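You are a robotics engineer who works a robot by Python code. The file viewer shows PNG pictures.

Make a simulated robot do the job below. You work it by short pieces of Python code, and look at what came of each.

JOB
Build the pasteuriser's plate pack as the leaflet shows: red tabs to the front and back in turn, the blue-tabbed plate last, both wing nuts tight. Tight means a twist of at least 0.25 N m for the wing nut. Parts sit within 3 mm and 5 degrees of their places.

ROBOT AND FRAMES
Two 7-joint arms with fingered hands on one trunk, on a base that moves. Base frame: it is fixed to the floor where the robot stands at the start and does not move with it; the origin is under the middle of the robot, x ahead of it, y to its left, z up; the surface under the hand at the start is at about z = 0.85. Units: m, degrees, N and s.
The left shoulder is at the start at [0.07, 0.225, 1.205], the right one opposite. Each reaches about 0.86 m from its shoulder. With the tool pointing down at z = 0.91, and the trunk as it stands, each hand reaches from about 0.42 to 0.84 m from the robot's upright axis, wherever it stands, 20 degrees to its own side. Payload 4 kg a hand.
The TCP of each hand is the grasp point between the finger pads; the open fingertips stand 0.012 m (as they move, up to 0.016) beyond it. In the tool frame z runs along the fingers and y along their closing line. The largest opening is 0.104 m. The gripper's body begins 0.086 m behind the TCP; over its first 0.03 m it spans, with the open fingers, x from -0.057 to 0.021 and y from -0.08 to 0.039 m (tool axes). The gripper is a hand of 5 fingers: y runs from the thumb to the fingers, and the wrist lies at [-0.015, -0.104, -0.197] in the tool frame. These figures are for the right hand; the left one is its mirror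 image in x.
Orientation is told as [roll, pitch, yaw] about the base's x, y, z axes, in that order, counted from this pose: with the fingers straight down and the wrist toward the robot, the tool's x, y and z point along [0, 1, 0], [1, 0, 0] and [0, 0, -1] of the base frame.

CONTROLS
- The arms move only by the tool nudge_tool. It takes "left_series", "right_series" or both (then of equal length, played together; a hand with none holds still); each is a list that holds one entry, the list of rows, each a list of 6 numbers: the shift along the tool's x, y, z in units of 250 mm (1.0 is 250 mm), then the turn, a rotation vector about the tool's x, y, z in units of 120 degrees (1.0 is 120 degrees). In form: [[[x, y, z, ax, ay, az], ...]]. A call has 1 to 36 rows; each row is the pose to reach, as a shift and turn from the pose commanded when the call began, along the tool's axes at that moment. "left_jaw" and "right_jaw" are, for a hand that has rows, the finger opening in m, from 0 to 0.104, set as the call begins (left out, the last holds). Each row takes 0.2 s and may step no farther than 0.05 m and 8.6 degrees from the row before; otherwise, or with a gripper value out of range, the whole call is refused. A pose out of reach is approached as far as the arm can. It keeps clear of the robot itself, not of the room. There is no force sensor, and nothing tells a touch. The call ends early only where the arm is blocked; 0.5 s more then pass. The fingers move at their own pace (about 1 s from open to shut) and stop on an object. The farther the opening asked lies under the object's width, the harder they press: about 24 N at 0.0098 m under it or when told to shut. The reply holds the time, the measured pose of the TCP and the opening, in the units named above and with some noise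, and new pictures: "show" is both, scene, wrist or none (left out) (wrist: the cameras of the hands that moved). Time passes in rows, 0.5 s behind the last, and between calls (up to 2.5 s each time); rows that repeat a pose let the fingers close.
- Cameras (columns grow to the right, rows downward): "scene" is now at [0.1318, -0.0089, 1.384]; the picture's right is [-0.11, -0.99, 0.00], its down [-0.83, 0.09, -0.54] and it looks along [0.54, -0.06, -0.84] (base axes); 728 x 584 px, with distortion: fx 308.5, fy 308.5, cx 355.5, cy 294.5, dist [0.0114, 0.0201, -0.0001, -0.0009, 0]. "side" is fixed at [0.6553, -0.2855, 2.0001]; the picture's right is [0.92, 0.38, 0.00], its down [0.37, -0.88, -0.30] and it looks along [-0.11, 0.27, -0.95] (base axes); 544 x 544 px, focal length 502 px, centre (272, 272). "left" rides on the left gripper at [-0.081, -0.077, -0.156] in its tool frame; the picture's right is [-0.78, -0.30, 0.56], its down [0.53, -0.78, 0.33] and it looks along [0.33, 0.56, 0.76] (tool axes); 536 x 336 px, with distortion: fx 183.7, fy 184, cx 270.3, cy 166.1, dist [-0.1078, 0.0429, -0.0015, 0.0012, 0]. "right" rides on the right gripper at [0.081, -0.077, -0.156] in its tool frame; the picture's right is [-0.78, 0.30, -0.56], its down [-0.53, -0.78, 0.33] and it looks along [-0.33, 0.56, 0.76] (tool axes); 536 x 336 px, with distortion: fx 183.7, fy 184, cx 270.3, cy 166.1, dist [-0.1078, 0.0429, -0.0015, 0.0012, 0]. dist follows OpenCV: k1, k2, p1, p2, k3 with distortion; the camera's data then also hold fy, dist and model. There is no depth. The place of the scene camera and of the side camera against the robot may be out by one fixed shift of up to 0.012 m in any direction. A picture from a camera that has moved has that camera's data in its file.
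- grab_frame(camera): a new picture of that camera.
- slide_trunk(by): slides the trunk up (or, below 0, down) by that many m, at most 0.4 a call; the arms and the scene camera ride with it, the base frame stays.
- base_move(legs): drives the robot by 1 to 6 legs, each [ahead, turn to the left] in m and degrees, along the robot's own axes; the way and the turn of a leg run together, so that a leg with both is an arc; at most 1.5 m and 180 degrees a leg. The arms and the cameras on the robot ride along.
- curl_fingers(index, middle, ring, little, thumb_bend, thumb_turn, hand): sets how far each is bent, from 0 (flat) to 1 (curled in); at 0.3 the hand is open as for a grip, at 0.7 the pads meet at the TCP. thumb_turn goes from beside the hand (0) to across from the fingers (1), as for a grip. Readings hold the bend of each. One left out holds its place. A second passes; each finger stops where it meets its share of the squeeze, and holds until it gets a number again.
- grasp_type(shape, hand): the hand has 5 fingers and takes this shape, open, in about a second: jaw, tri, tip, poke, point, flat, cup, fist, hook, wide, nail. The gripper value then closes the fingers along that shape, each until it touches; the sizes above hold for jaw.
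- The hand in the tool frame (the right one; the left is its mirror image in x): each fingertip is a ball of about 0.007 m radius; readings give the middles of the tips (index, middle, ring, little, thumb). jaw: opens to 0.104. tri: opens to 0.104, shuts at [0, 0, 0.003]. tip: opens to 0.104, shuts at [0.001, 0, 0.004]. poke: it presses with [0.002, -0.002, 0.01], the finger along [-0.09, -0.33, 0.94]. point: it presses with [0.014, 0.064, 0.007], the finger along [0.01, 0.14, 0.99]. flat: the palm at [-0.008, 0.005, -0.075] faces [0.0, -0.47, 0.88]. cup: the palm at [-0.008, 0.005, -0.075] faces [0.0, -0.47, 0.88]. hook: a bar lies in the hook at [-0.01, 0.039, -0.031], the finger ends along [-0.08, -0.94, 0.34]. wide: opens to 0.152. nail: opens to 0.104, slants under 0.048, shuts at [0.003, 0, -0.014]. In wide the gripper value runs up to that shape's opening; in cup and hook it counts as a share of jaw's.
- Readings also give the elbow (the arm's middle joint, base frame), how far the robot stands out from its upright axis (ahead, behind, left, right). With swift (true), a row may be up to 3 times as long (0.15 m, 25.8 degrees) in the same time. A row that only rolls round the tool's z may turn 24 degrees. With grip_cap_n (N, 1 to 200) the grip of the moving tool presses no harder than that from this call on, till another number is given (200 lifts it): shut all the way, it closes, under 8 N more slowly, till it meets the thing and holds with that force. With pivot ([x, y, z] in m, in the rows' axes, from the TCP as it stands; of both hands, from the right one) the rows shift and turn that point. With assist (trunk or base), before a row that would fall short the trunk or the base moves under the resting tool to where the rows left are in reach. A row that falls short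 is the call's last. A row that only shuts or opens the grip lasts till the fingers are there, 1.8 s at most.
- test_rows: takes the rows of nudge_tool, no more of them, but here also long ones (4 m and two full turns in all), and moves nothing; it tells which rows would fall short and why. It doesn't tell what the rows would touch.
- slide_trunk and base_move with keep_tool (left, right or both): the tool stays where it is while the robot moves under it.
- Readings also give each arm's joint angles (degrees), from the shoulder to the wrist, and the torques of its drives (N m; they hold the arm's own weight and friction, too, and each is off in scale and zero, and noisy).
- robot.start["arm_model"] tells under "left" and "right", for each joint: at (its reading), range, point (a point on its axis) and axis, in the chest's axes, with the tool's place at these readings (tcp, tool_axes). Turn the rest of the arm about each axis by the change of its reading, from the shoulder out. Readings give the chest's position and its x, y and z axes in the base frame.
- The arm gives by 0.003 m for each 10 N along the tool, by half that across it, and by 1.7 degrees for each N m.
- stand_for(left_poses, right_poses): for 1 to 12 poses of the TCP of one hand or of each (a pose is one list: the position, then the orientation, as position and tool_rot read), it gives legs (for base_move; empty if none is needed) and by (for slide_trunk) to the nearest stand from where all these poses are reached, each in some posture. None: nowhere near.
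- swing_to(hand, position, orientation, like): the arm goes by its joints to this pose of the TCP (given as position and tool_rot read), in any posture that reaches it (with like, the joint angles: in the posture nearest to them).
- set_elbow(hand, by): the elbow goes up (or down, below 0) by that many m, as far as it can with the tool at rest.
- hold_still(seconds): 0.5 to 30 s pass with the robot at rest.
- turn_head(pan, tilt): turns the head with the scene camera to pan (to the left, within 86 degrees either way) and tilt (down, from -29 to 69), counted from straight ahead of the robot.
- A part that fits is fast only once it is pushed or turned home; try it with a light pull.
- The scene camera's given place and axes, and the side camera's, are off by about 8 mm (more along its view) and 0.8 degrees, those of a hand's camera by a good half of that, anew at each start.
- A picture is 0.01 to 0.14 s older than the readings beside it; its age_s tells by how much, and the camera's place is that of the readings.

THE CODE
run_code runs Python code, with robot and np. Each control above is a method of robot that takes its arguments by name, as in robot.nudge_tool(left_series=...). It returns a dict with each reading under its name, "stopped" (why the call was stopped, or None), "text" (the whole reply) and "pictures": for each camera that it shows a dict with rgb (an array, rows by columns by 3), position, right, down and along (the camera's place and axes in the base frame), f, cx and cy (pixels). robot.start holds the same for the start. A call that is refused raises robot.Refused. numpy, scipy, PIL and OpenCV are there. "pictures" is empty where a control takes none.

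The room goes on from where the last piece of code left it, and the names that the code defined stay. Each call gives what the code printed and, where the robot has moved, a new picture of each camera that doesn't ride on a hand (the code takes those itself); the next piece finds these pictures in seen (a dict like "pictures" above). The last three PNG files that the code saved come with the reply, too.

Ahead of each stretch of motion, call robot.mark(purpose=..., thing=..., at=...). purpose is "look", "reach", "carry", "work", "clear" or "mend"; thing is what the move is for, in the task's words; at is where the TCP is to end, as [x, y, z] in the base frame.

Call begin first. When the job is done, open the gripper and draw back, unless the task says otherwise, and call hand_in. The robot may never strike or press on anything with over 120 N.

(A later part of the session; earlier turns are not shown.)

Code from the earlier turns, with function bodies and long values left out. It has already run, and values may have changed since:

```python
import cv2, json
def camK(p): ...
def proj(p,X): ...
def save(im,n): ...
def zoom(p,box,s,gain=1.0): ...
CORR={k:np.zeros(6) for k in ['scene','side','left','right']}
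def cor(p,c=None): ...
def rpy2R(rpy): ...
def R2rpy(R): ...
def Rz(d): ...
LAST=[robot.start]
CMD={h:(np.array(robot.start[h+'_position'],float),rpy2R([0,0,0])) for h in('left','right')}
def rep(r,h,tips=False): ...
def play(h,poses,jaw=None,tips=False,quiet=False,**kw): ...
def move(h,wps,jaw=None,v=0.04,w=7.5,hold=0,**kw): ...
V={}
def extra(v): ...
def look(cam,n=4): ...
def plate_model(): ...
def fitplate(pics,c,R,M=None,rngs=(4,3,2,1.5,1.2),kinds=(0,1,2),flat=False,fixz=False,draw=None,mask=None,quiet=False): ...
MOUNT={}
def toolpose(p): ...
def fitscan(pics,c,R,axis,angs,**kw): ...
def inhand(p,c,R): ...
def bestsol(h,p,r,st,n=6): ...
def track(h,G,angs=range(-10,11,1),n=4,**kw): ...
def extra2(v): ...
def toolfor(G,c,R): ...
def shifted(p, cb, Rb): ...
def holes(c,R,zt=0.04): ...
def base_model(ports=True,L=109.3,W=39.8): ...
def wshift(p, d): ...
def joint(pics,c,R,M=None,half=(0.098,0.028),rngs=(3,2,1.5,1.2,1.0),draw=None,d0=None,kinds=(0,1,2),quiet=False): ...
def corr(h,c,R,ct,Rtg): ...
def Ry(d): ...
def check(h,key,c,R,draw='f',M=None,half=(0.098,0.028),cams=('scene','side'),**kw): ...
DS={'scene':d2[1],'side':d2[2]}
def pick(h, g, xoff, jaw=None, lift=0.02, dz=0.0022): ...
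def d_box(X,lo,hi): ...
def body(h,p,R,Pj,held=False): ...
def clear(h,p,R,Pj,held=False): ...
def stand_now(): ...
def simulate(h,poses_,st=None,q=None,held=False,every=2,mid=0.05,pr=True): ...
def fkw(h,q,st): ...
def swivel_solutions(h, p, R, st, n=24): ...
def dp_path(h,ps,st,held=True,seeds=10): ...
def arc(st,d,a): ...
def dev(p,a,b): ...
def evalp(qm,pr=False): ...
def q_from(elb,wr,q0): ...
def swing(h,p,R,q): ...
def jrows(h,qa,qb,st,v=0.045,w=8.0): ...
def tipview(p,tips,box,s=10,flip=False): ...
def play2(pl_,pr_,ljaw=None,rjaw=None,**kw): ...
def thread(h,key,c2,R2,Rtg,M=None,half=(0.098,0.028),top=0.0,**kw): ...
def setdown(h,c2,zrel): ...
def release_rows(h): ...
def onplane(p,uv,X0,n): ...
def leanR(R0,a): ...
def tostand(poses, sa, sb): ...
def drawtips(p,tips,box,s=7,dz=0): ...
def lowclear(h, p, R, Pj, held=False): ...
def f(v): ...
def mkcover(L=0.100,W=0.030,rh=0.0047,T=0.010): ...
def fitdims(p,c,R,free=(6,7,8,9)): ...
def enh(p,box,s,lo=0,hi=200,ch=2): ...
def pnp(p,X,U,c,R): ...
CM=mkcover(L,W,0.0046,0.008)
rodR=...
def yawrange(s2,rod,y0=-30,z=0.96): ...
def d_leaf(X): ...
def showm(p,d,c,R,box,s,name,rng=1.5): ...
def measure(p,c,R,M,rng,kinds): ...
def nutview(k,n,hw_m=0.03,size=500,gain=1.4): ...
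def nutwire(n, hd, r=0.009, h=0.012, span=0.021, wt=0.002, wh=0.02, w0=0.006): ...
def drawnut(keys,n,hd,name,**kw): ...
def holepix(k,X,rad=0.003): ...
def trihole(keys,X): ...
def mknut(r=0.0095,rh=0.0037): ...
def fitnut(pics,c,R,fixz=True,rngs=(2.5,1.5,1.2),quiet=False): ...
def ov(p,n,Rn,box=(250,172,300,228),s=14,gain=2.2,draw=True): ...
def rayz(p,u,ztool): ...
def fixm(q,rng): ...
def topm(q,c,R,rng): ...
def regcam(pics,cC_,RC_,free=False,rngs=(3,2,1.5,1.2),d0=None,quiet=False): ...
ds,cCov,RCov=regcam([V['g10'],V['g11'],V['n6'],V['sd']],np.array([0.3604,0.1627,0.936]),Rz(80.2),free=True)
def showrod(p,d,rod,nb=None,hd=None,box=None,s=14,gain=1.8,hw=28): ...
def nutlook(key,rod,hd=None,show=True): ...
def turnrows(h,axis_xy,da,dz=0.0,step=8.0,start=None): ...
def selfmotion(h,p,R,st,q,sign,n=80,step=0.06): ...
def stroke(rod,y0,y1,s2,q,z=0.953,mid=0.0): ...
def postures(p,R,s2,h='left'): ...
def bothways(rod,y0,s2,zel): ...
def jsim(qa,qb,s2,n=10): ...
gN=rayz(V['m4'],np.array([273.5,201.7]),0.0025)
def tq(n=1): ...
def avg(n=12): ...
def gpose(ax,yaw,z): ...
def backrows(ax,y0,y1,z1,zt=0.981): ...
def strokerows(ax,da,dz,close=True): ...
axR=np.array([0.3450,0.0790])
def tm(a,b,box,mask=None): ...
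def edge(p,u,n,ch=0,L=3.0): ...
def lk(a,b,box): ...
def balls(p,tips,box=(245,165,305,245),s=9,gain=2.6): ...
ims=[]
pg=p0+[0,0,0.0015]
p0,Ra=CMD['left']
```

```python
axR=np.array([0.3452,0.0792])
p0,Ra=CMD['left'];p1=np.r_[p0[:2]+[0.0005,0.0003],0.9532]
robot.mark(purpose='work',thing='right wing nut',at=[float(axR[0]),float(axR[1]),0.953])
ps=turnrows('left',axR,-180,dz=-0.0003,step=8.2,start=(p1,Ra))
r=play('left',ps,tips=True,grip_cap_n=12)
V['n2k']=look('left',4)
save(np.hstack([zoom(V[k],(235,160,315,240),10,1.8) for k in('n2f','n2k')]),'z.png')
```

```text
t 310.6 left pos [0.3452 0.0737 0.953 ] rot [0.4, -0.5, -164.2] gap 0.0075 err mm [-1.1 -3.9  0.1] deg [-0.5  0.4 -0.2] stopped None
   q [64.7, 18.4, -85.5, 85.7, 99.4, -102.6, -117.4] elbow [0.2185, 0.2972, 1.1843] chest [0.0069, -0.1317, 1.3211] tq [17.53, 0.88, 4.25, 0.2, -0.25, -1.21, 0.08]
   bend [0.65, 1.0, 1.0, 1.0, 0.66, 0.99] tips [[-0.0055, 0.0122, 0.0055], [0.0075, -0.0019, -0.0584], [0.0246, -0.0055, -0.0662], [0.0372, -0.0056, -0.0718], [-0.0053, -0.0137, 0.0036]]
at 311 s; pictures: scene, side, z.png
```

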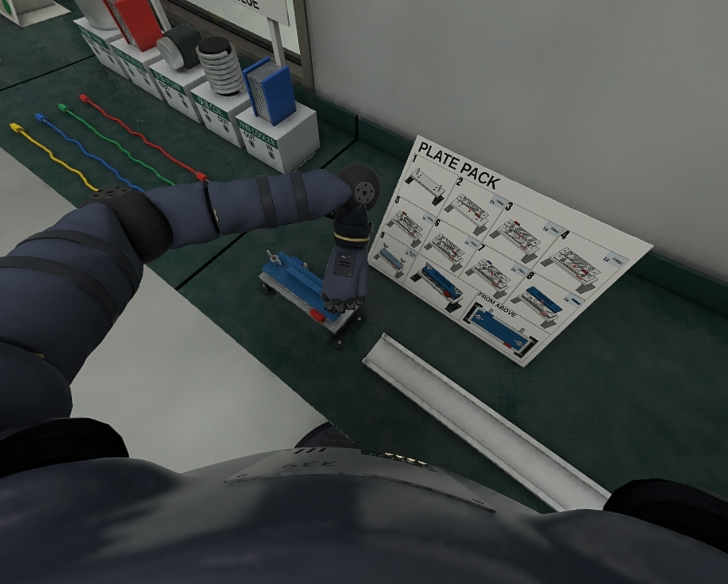

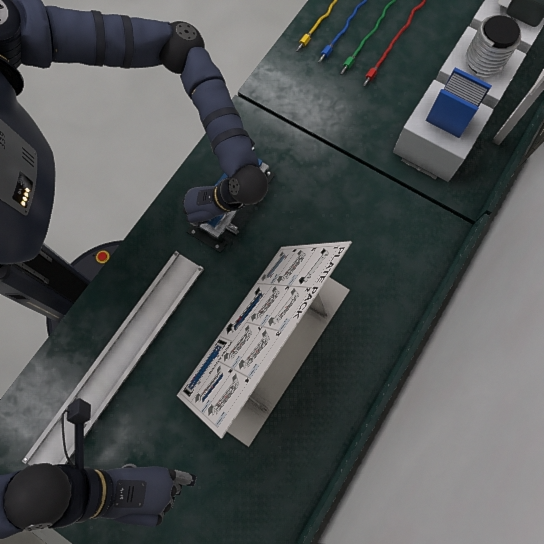

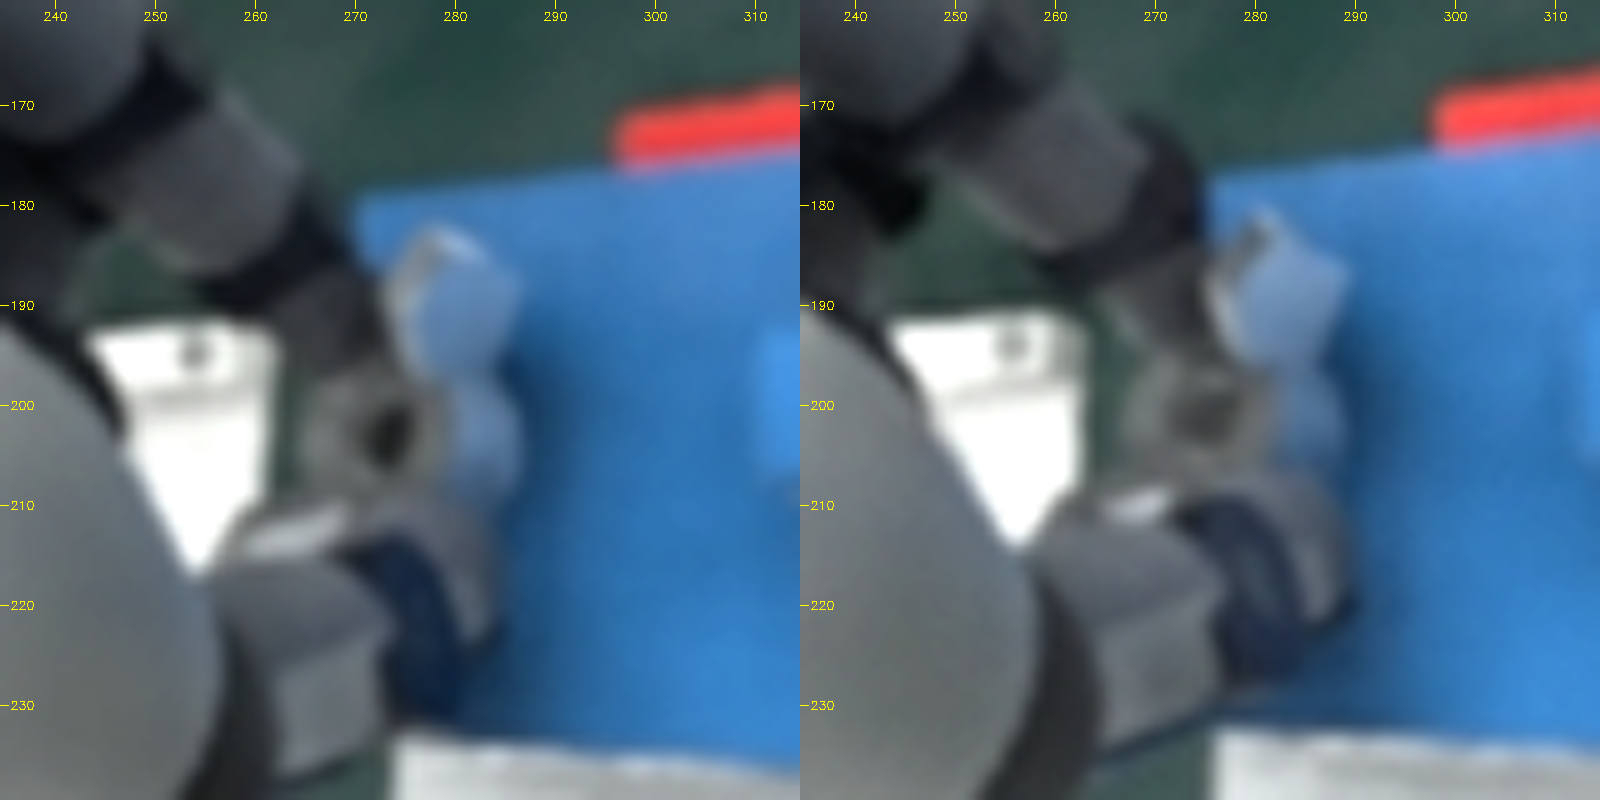

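```python
gN_old=gN.copy()
def backrows(ax,y0,y1,z1,zt=0.981):
    p0,Ra=CMD['left'];ps=[(p0,Ra)]
    pm=np.r_[ax[:2],zt]
    ps+=[(p0+(pm-p0)*0.5,rpy2R([0,0,y0+4])),(pm,rpy2R([0,0,y0+12]))]
    ya,yb=y0+12,y1-16;n=int(np.ceil((yb-ya)/22))
    ps+=[(pm,rpy2R([0,0,ya+(yb-ya)*i/n])) for i in range(1,n+1)]
    pe,Re=np.r_[ax[:2],z1],rpy2R([0,0,y1])
    ps+=[(pm+(pe-pm)*0.4,rpy2R([0,0,y1-8])),(pm+(pe-pm)*0.8,rpy2R([0,0,y1-2])),(pe,Re)]
    return ps
axR=np.array([0.3450,0.0794])
ps=backrows(axR,-164,16,0.957)
robot.mark(purpose='reach',thing='right wing nut',at=[float(x) for x in ps[-1][0]])
r=play('left',ps,jaw=0.036,tips=True)
pt,Rt=nutlook('n2l',rodR);print(R2rpy(Rt))
for a in ('n2es','n2gs'): print('side',a,lk(V[a],V['n2ls'],(202,209,212,219)),lk(V[a],V['n2ls'],(204,210,210,215)))
save(np.hstack([zoom(V[k],(235,160,315,250),9,1.8) for k in('n2g','n2l')]),'z.png')
```

```text
t 314.4 left pos [0.3446 0.0785 0.9569] rot [0.2, 0.3, 15.9] gap 0.0331 err mm [-0.4 -0.9 -0.1] deg [ 0.1  0.3 -0.1] stopped None
   q [29.2, 31.0, -65.4, 130.2, 7.0, -95.0, 64.6] elbow [0.0633, 0.3053, 1.0674] chest [0.0082, -0.131, 1.3191] tq [9.33, -0.43, 3.01, 3.77, -0.71, 0.32, -0.07]
   bend [0.55, 0.93, 0.95, 0.96, 0.58, 1.0] tips [[0.0007, 0.0247, 0.0041], [0.0091, -0.0035, -0.0471], [0.0248, -0.007, -0.0566], [0.0361, -0.009, -0.062], [-0.0006, -0.0261, 0.0022]]
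   left (55, 0.11, 8, 0.36) [-0.1 -0.9 -0.8] [ 0.02 -0.01  0.04]
   side (78, 0.11, 40, 0.09) [ 0.2  0.9 -0.5] [-0.01  0.   -0.01]
tool [0.3458 0.0786 0.9554] nut top if still in grip [0.3472 0.0772 0.9529] offset [ 1.4 -1.4]
[ 0.22336517  0.15311447 15.97506663]
side n2es [0.187 0.103 0.779 1.74 ] [-0.114  0.085  0.9   -5.428]
side n2gs [0.18  0.036 0.774 1.653] [ 0.018 -0.059  0.847 -2.755]
at 314 s; pictures: scene, side, n2l.png, z.png
```

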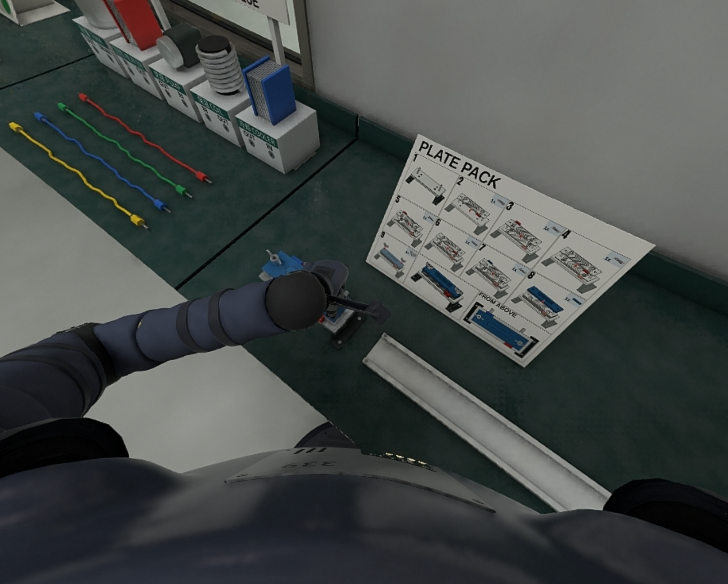

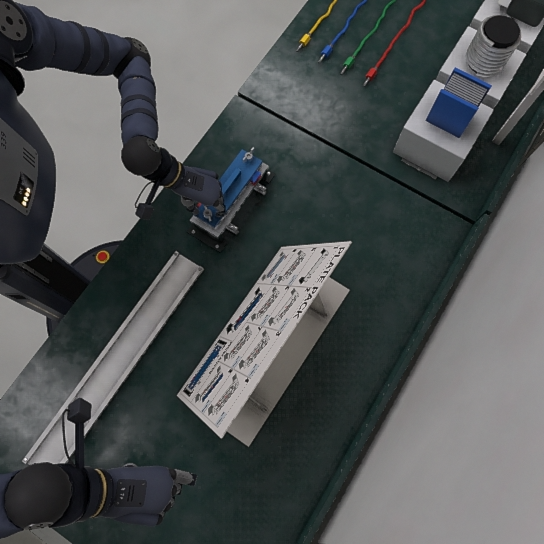

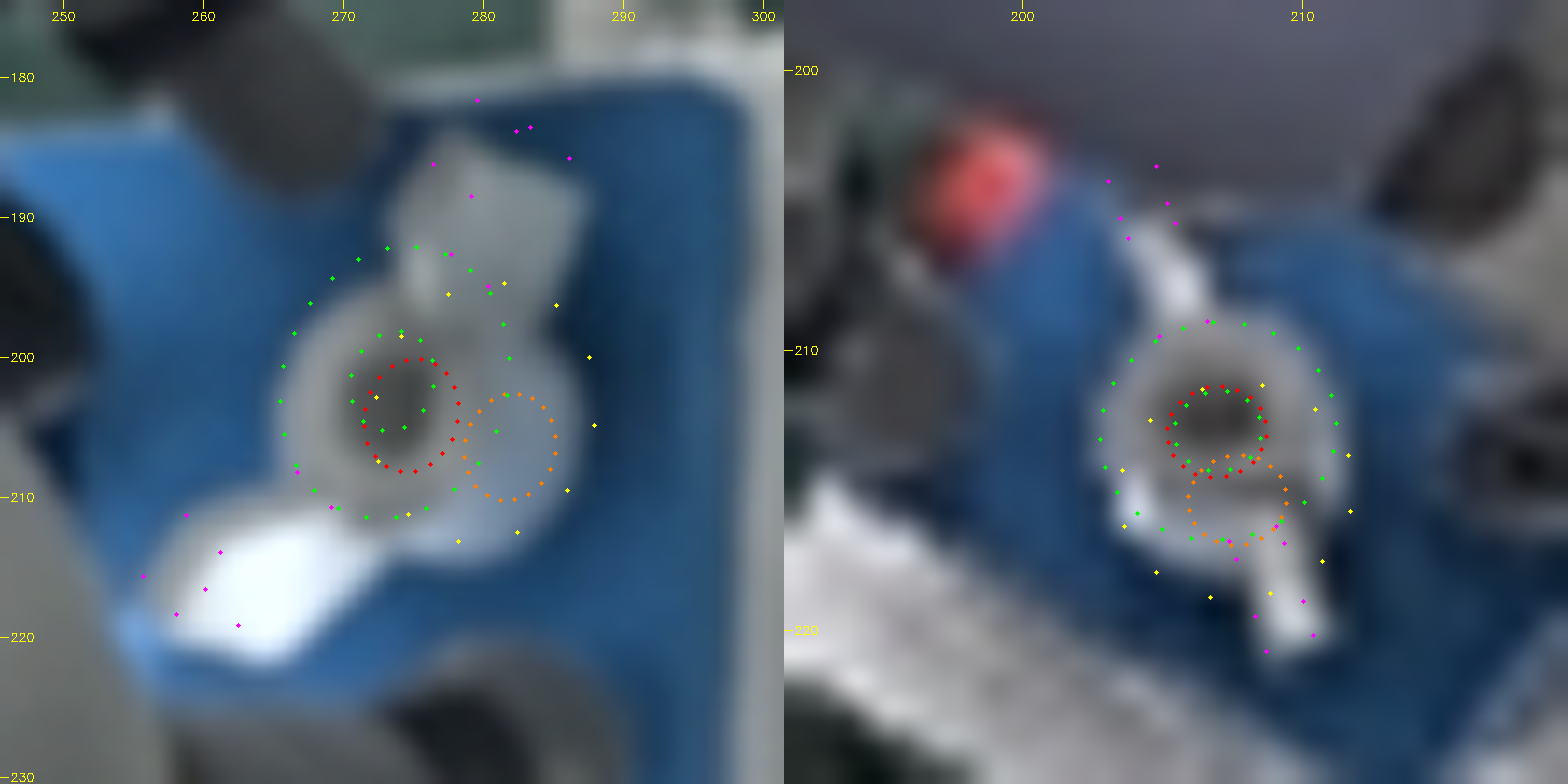

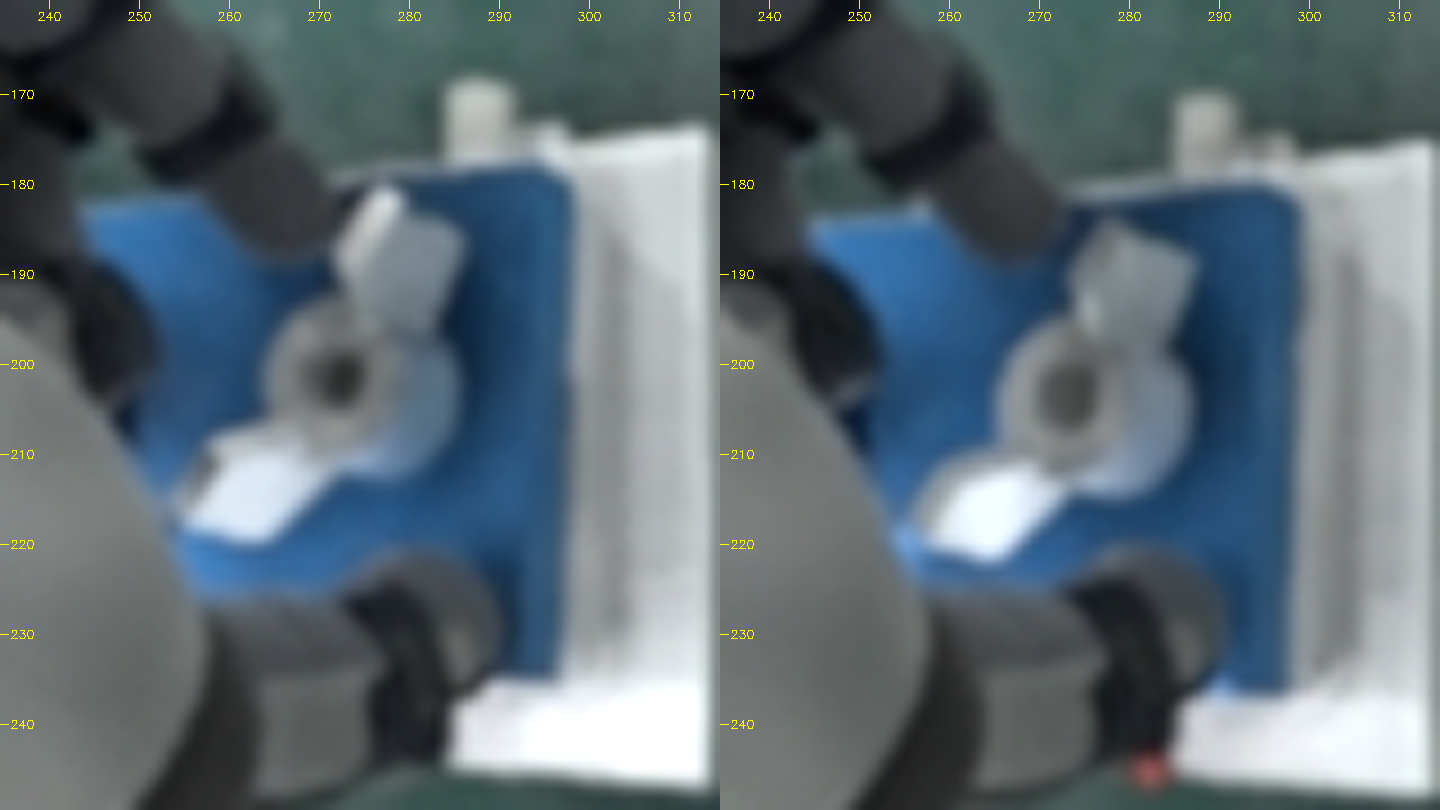

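```python
def nutz(key,rod,r=0.0092,h=0.012,pr=True):
    p=V[key];q=cor(wshift(p,DS[key]));t=np.linspace(0,2*np.pi,360);cir=np.c_[np.cos(t),np.sin(t),0*t]
    def ext(z):
        A=proj(q,np.r_[rod[:2],z+h]+r*cir);B=proj(q,np.r_[rod[:2],z]+r*cir);return A[A[:,0].argmin()],B[B[:,0].argmax()]
    z=0.939
    for it in range(3):
        a,b=ext(z);ea=edge(p,a,(1,0),L=2.5);eb=edge(p,b,(1,0),L=2.5);sl=(ext(z-0.001)[1][0]-b[0])
        z-=0.001*(ea+eb)/2/sl
    # cover's end edge nearest the rod, as a local reference
    ax=RCov[:,0]*np.sign((rod-cCov)[:2]@RCov[:2,0]);ref=[]
    L=np.abs(CM[0][:,0]).max()
    for s in(-0.018,-0.008,0.002,0.012,0.02):
        X=cCov+ax*L+RCov[:,1]*s;u=proj(q,np.array([X,X+0.002*RCov[:,1]]));d=u[1]-u[0];n=np.array([d[1],-d[0]]);n=n/np.linalg.norm(n)*np.sign(n[0])
        ref.append(edge(p,u[0],n,L=2.0))
    if pr: print(key,'base above cover %.2f mm'%((z-cCov[2])*1000),'edges',round(ea,2),round(eb,2),'cover ref px',np.round(ref,2),'corrected %.2f'%((z-cCov[2])*1000+np.median(ref)/sl))
    return z
for k in('n2e','n2g','n2l'): nutz(k,rodR)
print(np.abs(CM[0]).max(0),CM[0].min(0))
```

```text
n2e base above cover 6.97 mm edges 0.13 -0.16 cover ref px [ 1.91  1.93  1.87  1.9  -0.94] corrected 10.76
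n2g base above cover 6.75 mm edges 0.29 -0.32 cover ref px [ 1.87  1.87  1.85  1.87 -1.02] corrected 10.50
n2l base above cover 5.47 mm edges 0.05 -0.07 cover ref px [1.88 1.89 1.54 1.92 1.75] corrected 9.31
[0.1002 0.0297 0.008 ] [-0.1002 -0.0297 -0.008 ]
at 314 s; pictures: none, as the robot has not moved
```

```python
def rollrows(da,step=15.0,dzclose=0.0):
    p0,Ra=CMD['left'];p1=p0+[0,0,dzclose];n=int(np.ceil(abs(da)/step-1e-6))
    return [(p0,Ra)]+([(p1,Ra)] if dzclose else [])+[(p1,Rz(da*i/n)@Ra) for i in range(1,n+1)]
robot.mark(purpose='work',thing='right wing nut',at=[float(axR[0]),float(axR[1]),0.956])
r=play('left',rollrows(-180,dzclose=-0.001),jaw=0.0,tips=True,grip_cap_n=10)
V['n2m']=look('left',4)
save(np.hstack([zoom(V[k],(235,160,315,240),10,1.8) for k in('n2f','n2m')]),'z.png')
```

```text
t 318.4 left pos [0.3468 0.078  0.9557] rot [0.1, 0.0, -164.1] gap 0.01 err mm [ 1.8 -1.4 -0.3] deg [-0.1 -0.  -0.1] stopped None
   q [65.3, 19.0, -85.4, 86.7, 99.7, -102.8, -116.8] elbow [0.2196, 0.2998, 1.1903] chest [0.0084, -0.1314, 1.3195] tq [16.1, -1.33, 4.97, 0.84, 0.56, -0.29, -0.1]
   bend [0.65, 1.0, 1.0, 1.0, 0.66, 1.0] tips [[-0.0016, 0.0132, 0.0049], [0.0093, -0.0024, -0.0596], [0.0244, -0.0047, -0.0652], [0.0371, -0.0056, -0.0699], [-0.0016, -0.0139, 0.0034]]
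at 318 s; pictures: scene, side, z.png
```

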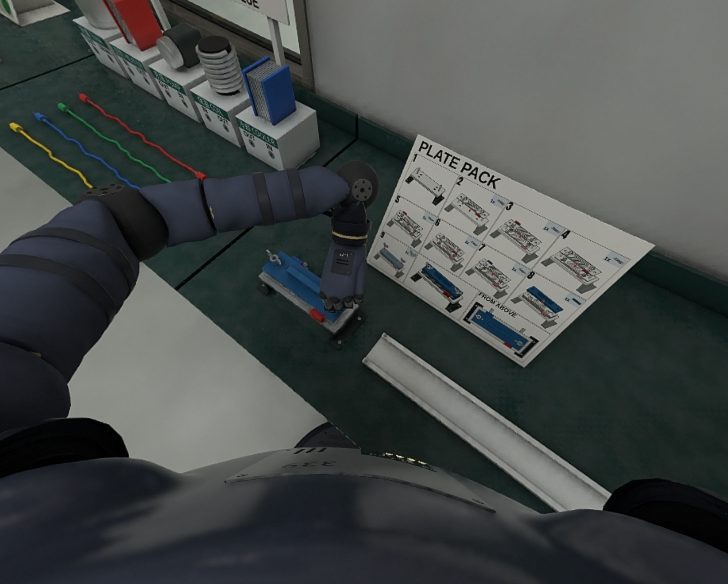

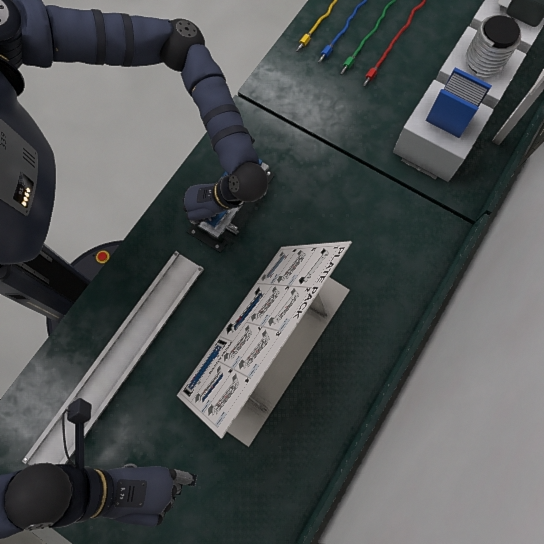

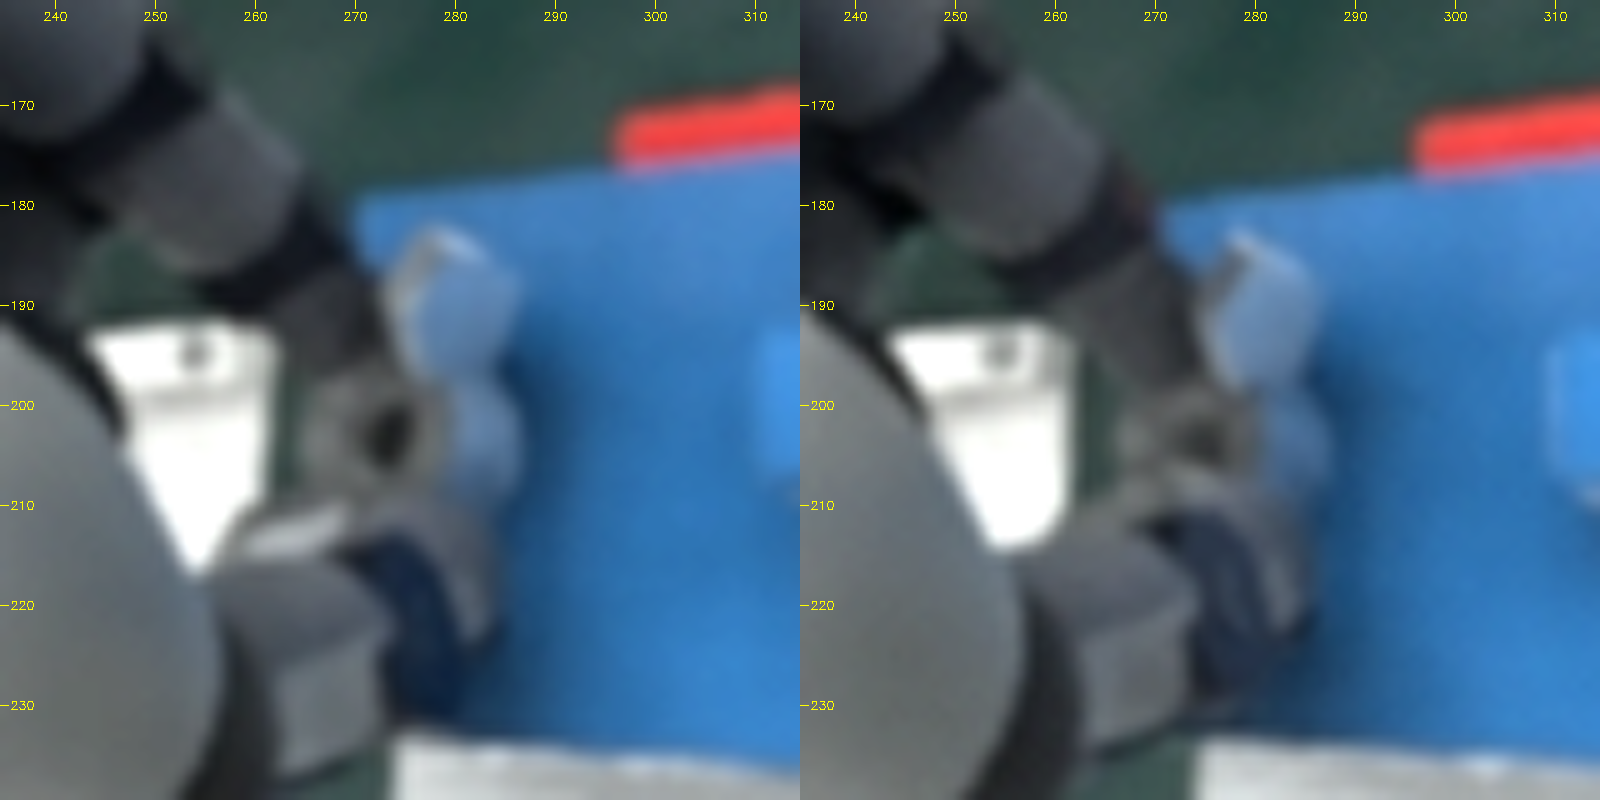

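```python
axR=np.array([0.3453,0.0791])
ps=backrows(axR,-164,16,0.955,zt=0.979)
robot.mark(purpose='reach',thing='right wing nut',at=[float(x) for x in ps[-1][0]])
r=play('left',ps,jaw=0.036)
pt,Rt=nutlook('n2n',rodR);nutz('n2n',rodR)
```

```text
t 322.3 left pos [0.3451 0.0777 0.9551] rot [0.1, 0.2, 15.8] gap 0.0359 err mm [-0.2 -1.4  0.1] deg [ 0.   0.2 -0.2] stopped None
   q [28.5, 30.8, -65.1, 129.9, 6.4, -94.7, 64.1] elbow [0.064, 0.3039, 1.069] chest [0.008, -0.1309, 1.3188] tq [9.8, -0.33, 3.04, 3.97, -0.69, 0.41, -0.09]
   left (54, 0.11, 6, 0.25) [ 2.3  0.9 -0.1] [ 0.   -0.01  0.07]
   side (81, 0.17, 40, 0.08) [ 0.2  0.9 -0.5] [-0.01  0.   -0.01]
tool [0.3455 0.0783 0.9533] nut top if still in grip [0.3469 0.0768 0.9508] offset [ 1.1 -1.8]
n2n base above cover 5.11 mm edges 0.3 -0.31 cover ref px [ 1.87  1.93  1.84  1.89 -1.85] corrected 8.89
at 322 s; pictures: scene, side, n2n.png
```

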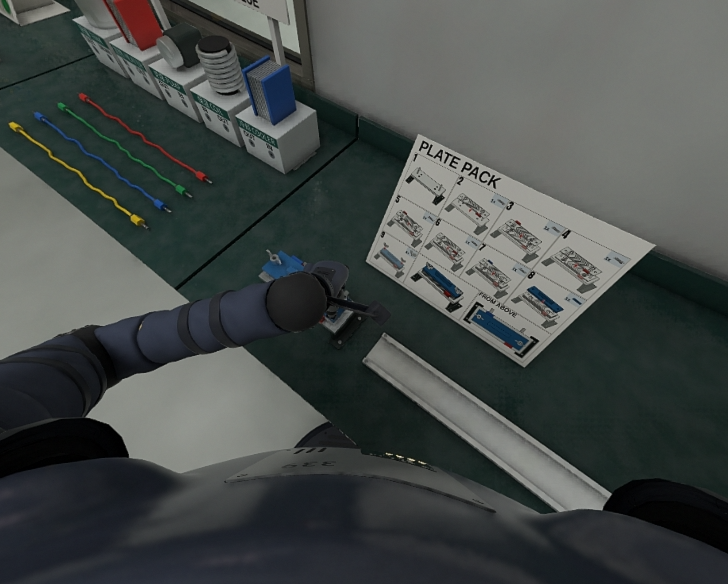

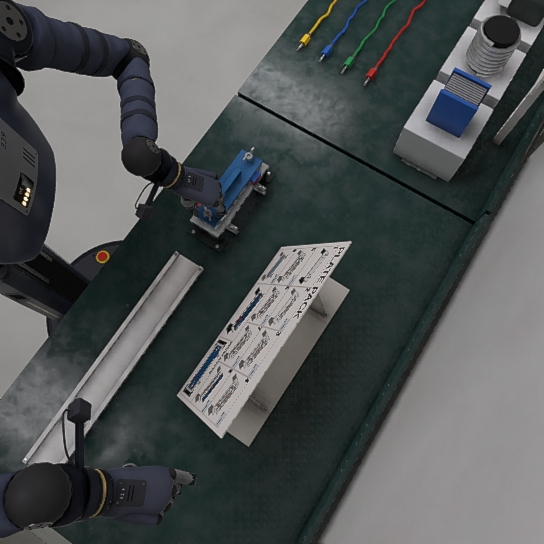

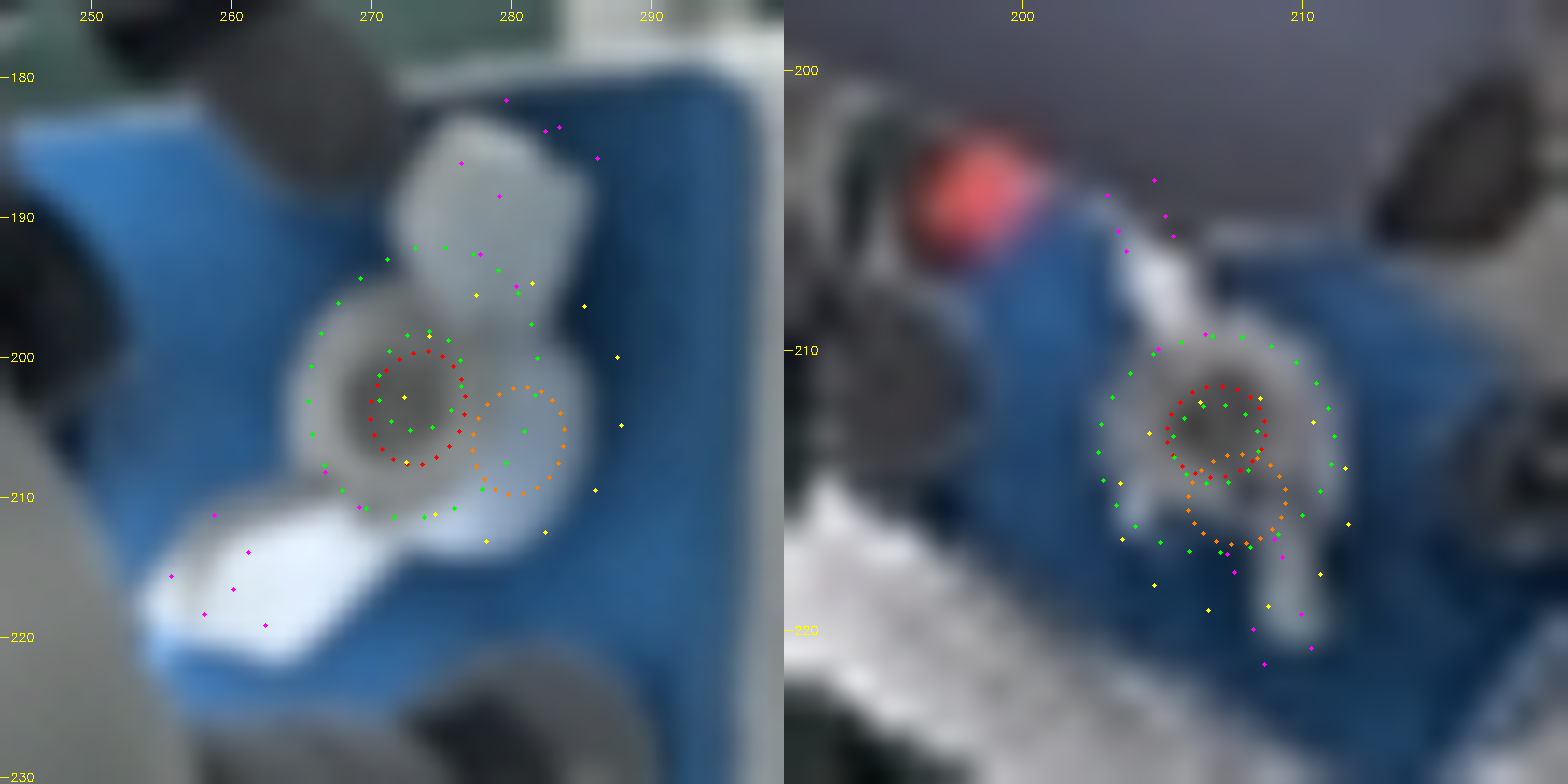

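```python
def nutz(key,rod,r=0.0092,h=0.012,pr=True,z=0.940,ch=0):
    p=V[key];q=cor(wshift(p,DS[key]));t=np.linspace(0,2*np.pi,360);cir=np.c_[np.cos(t),np.sin(t),0*t]
    def ext(z):
        A=proj(q,np.r_[rod[:2],z+h]+r*cir);B=proj(q,np.r_[rod[:2],z]+r*cir);return A[A[:,0].argmin()],B[B[:,0].argmax()]
    for it in range(3):
        a,b=ext(z);ea=edge(p,a,(1,0),ch=ch,L=2.0);eb=edge(p,b,(1,0),ch=ch,L=2.0);sl=(ext(z-0.001)[1][0]-b[0])
        z-=0.001*(ea+eb)/2/sl
    if pr: print(key,'base above cover %.2f mm'%((z-cCov[2])*1000),'edges',round(ea,2),round(eb,2),a.round(1),b.round(1))
    return z
for k in ('n2k','n2m'):
    ds,_,_=regcam([V[k]],cCov,RCov);DS[k]=ds[0]
for k in('n2d','n2b','n2c','n2e','n2f','n2g','n2i','n2j','n2k','n2l','n2m','n2n'): nutz(k,rodR)
```

```text
left (44, 0.1, 46, 0.11) [-0.3 -0.7  0. ] [ 0.04 -0.01  0.08]
   left (42, 0.1, 48, 0.11) [ 0.   1.8 -1.9] [ 0.06 -0.    0.07]
n2d base above cover 7.54 mm edges 0.18 -0.19 [264.9 202.3] [287.2 202.5]
n2b base above cover 7.71 mm edges -1.37 1.21 [262.8 202.8] [285.3 202.8]
n2c base above cover 8.29 mm edges -1.38 1.18 [262.9 202.7] [285.4 202.8]
n2e base above cover 6.97 mm edges 0.13 -0.15 [263.5 203.6] [285.9 203.6]
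n2f base above cover 7.36 mm edges -1.4 1.26 [262.7 204.3] [285.2 204.4]
n2g base above cover 6.75 mm edges 0.3 -0.31 [263.5 202.6] [285.8 202.8]
n2i base above cover 6.41 mm edges 0.09 -0.11 [263.5 202.9] [286. 203.]
n2j base above cover 5.70 mm edges 0.15 -0.15 [263.9 203. ] [286.4 203.2]
n2k base above cover 7.60 mm edges -1.64 1.34 [264.6 202.7] [287.4 202.7]
n2l base above cover 5.47 mm edges 0.06 -0.06 [265.1 204.8] [287.  204.9]
n2m base above cover 6.81 mm edges -1.71 1.49 [263.7 204.7] [285.9 204.8]
n2n base above cover 5.11 mm edges 0.3 -0.3 [263.7 204.3] [285.8 204.4]
at 322 s; pictures: none, as the robot has not moved
```

```python
for k in('n2b','n2c','n2f','n2k','n2m'): nutz(k,rodR,z=0.9385,ch=1)
for k in('n2d','n2e','n2g','n2l','n2n'): nutz(k,rodR,z=0.941,ch=1)
p=V['n2f'];print(p['rgb'][204,258:292].T)
print([k for k in robot.start.keys()])
import re
tx=robot.start['text'];i=tx.find('poke');print(tx[max(0,i-200):i+400] if i>=0 else 'none')
```

```text
n2b base above cover 7.58 mm edges -1.55 0.95 [263.1 202.9] [285.6 203. ]
n2c base above cover 8.22 mm edges -1.56 0.86 [263.2 202.8] [285.7 202.9]
n2f base above cover 7.31 mm edges -1.59 0.9 [263.  204.4] [285.6 204.5]
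n2k base above cover 4.23 mm edges 0.14 -0.15 [266.4 203.1] [289.  203.3]
n2m base above cover 2.75 mm edges 0.29 -0.29 [266.  205.3] [287.8 205.5]
n2d base above cover 7.59 mm edges 0.17 -0.18 [264.9 202.3] [287.2 202.5]
n2e base above cover 6.95 mm edges 0.2 -0.22 [263.6 203.6] [285.9 203.6]
n2g base above cover 6.75 mm edges 0.35 -0.35 [263.5 202.6] [285.8 202.8]
n2l base above cover 5.46 mm edges 0.12 -0.12 [265.1 204.8] [287.  204.9]
n2n base above cover 5.13 mm edges 0.36 -0.35 [263.7 204.3] [285.8 204.4]
[[145 144 129  92  51  36  42  55  63  63  60  53  46  35  24  18  20  31
   46  55  57  53  53  53  52  50  48  45  38  25  17  16  17  19]
 [146 145 131  96  58  44  50  60  66  65  62  54  48  37  26  19  22  32
   48  58  61  60  63  68  69  68  66  63  56  44  38  38  41  44]
 [143 143 129  94  56  42  48  60  66  65  62  55  47  37  26  19  22  32
   47  58  63  66  76  85  88  87  85  83  75  63  58  60  63  69]]
['stopped', 'text', 'time', 'left_position', 'left_tool_rot', 'left_finger_gap', 'left_shape', 'left_bend', 'left_fingertips', 'left_joint angles', 'left_joint torques', 'left_elbow', 'right_position', 'right_tool_rot', 'right_finger_gap', 'right_shape', 'right_bend', 'right_fingertips', 'right_joint angles', 'right_joint torques', 'right_elbow', 'trunk travel left (down, up)', 'robot x, y, heading', 'stands out', 'chest position', 'chest axes', 'head pan, tilt', 'pictures', 'arm_model']
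none
at 322 s; pictures: none, as the robot has not moved
```

```python
p0,Ra=CMD['left']
pu=np.r_[axR+0.012*np.array([np.cos(np.radians(35)),np.sin(np.radians(35))]),0.982]
robot.mark(purpose='reach',thing='right wing nut',at=[float(axR[0]+0.015),float(axR[1]+0.009),0.957])
r=play('left',[(p0+[0,0,0.012],Ra),(pu,Ra)])
r=robot.grasp_type(shape='poke',hand='left');LAST[0]=r;rep(r,'left',True)
V['k1']=look('left',4);save(zoom(V['k1'],(180,110,380,290),5,1.6),'z.png')
```

```text
t 323.1 left pos [0.3563 0.0851 0.9821] rot [0.1, 0.3, 15.7] gap 0.0359 err mm [ 1.2 -0.9  0.1] deg [ 0.   0.3 -0.3] stopped None
   q [31.4, 29.9, -62.0, 131.0, 10.6, -98.0, 62.1] elbow [0.0765, 0.3061, 1.0729] chest [0.0086, -0.1306, 1.3188] tq [10.57, 0.3, 3.5, 3.46, -0.47, 0.39, -0.12]
t 324.7 left pos [0.3561 0.0844 0.9818] rot [0.1, 0.3, 15.7] gap 0.0 err mm [ 1.  -1.6 -0.2] deg [ 0.   0.3 -0.3] stopped None
   q [31.4, 30.0, -62.0, 131.0, 10.5, -98.0, 62.2] elbow [0.0773, 0.305, 1.077] chest [0.008, -0.1308, 1.3188] tq [10.26, 0.23, 3.28, 3.75, -0.56, 0.43, -0.07]
   bend [0.68, 0.91, 0.93, 0.93, 1.0, 0.95] tips [[-0.0017, 0.006, 0.0054], [0.0089, -0.0041, -0.0447], [0.0251, -0.0071, -0.0518], [0.0383, -0.008, -0.0576], [-0.0099, 0.001, -0.0389]]
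at 325 s; pictures: scene, side, z.png
```

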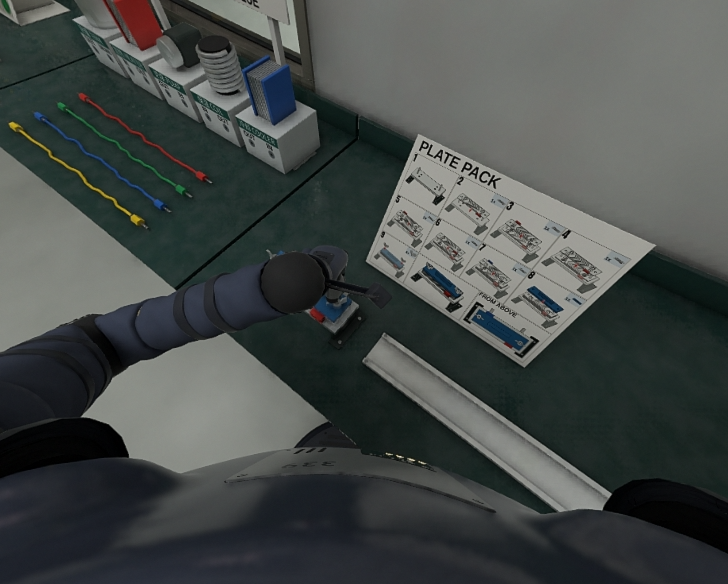

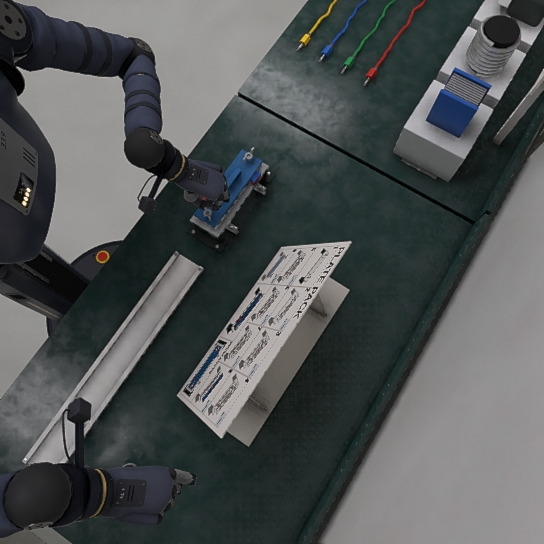

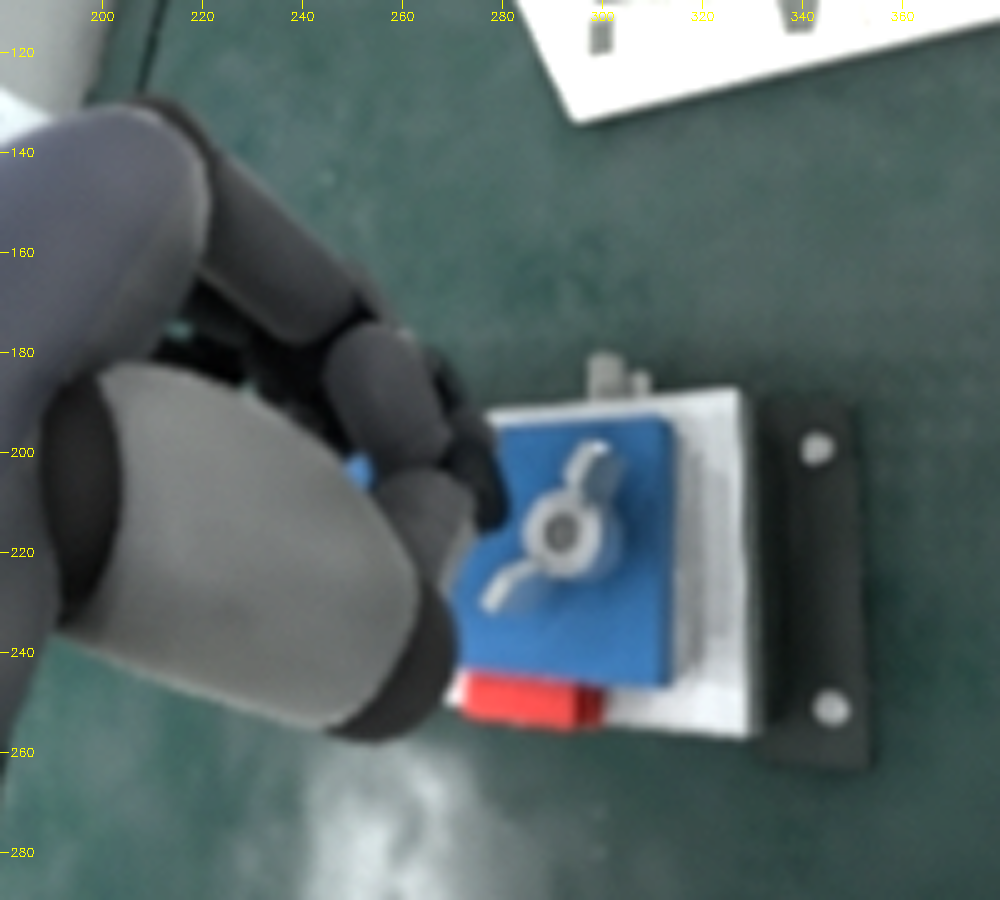

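```python
V['k1']=look('left',6)
save(balls(V['k1'],[[-0.0017,0.006,0.0054],[-0.0026,0.0003,0.0034],[-0.0099,0.001,-0.0389]],box=(235,165,315,245),s=12,gain=3.0),'z.png')
ds,_,_=regcam([V['k1']],cCov,RCov);DS['k1']=ds[0];nutz('k1',rodR,ch=1,z=0.94)
```

```text
left (65, 0.1, 18, 0.15) [-0.8  0.6 -0.3] [ 0. -0. -0.]
k1 base above cover 6.62 mm edges 0.35 -0.35 [283.7 215.8] [304.3 216.6]
at 325 s; pictures: z.png
```

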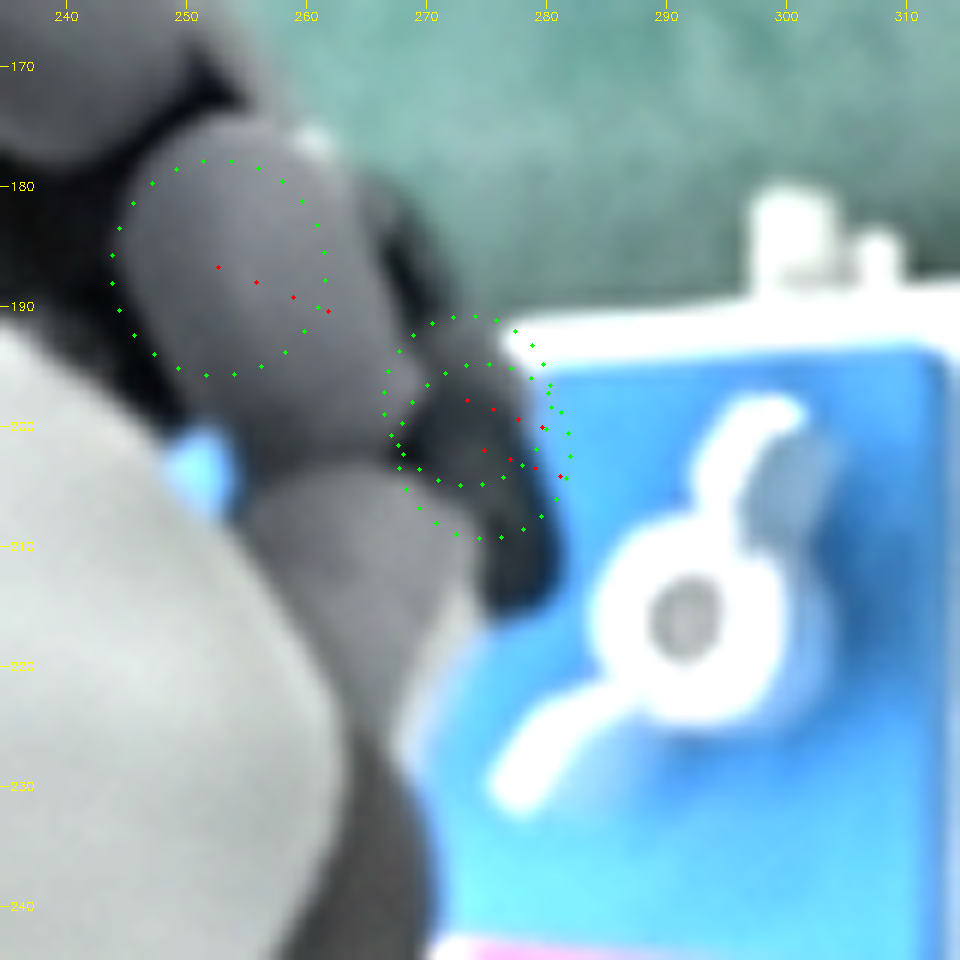

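```python
tipP=np.array([-0.0017,0.0055,0.005])
def circ(ax,a,zb,R,rho=0.0175):
    b=np.r_[ax[:2]+rho*np.array([np.cos(np.radians(a)),np.sin(np.radians(a))]),zb+0.0017];return (b-R@tipP,R)
def spin(ax,a0,a1,z0,z1,R,step=30,rho=0.0175):
    n=int(np.ceil(abs(a1-a0)/step-1e-6));return [circ(ax,a0+(a1-a0)*i/n,z0+(z1-z0)*i/n,R,rho) for i in range(1,n+1)]
Ra=CMD['left'][1]
ps=[circ(axR,45,0.964,Ra),circ(axR,38,0.955,Ra),circ(axR,20,0.952,Ra)]+spin(axR,20,-11-360,0.952,0.951,Ra)
robot.mark(purpose='work',thing='right wing nut',at=[float(x) for x in ps[-1][0]])
r=play('left',ps,tips=True)
def klook(key,rod,z=0.939):
    V[key]=look('left',8);V[key+'s']=look('side',6)
    ds,_,_=regcam([V[key],V[key+'s']],cCov,RCov,d0=[np.zeros(6),DS['side']],quiet=True);DS[key]=ds[0]
    zz=nutz(key,rod,ch=1,z=z);print('tool',toolpose(wshift(V[key],ds[0]))[0].round(4))
    save(np.hstack([showrod(V[key],ds[0],rod),showrod(V[key+'s'],ds[1],rod,s=28,hw=14)]),key+'.png');return zz
klook('k2',rodR)
```

```text
t 328.6 left pos [0.3573 0.076  0.9576] rot [0.2, 0.3, 15.7] gap 0.0 err mm [ 0.6  0.1 -0.1] deg [ 0.1  0.3 -0.3] stopped None
   q [29.8, 29.2, -64.7, 127.9, 7.2, -94.7, 63.4] elbow [0.0738, 0.2975, 1.0666] chest [0.0084, -0.1295, 1.3205] tq [9.57, -0.32, 3.14, 4.07, -0.68, 0.49, -0.01]
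   bend [0.7, 0.93, 0.95, 0.96, 1.0, 1.0] tips [[-0.0023, 0.0036, 0.0043], [0.0083, -0.0042, -0.0472], [0.0248, -0.007, -0.0553], [0.0364, -0.0082, -0.0621], [-0.0063, -0.0034, -0.0404]]
k2 base above cover 1.89 mm edges 1.75 -1.31 [266.6 217.4] [288.6 217.6]
tool [0.3577 0.0769 0.9561]
at 329 s; pictures: scene, side, k2.png
```

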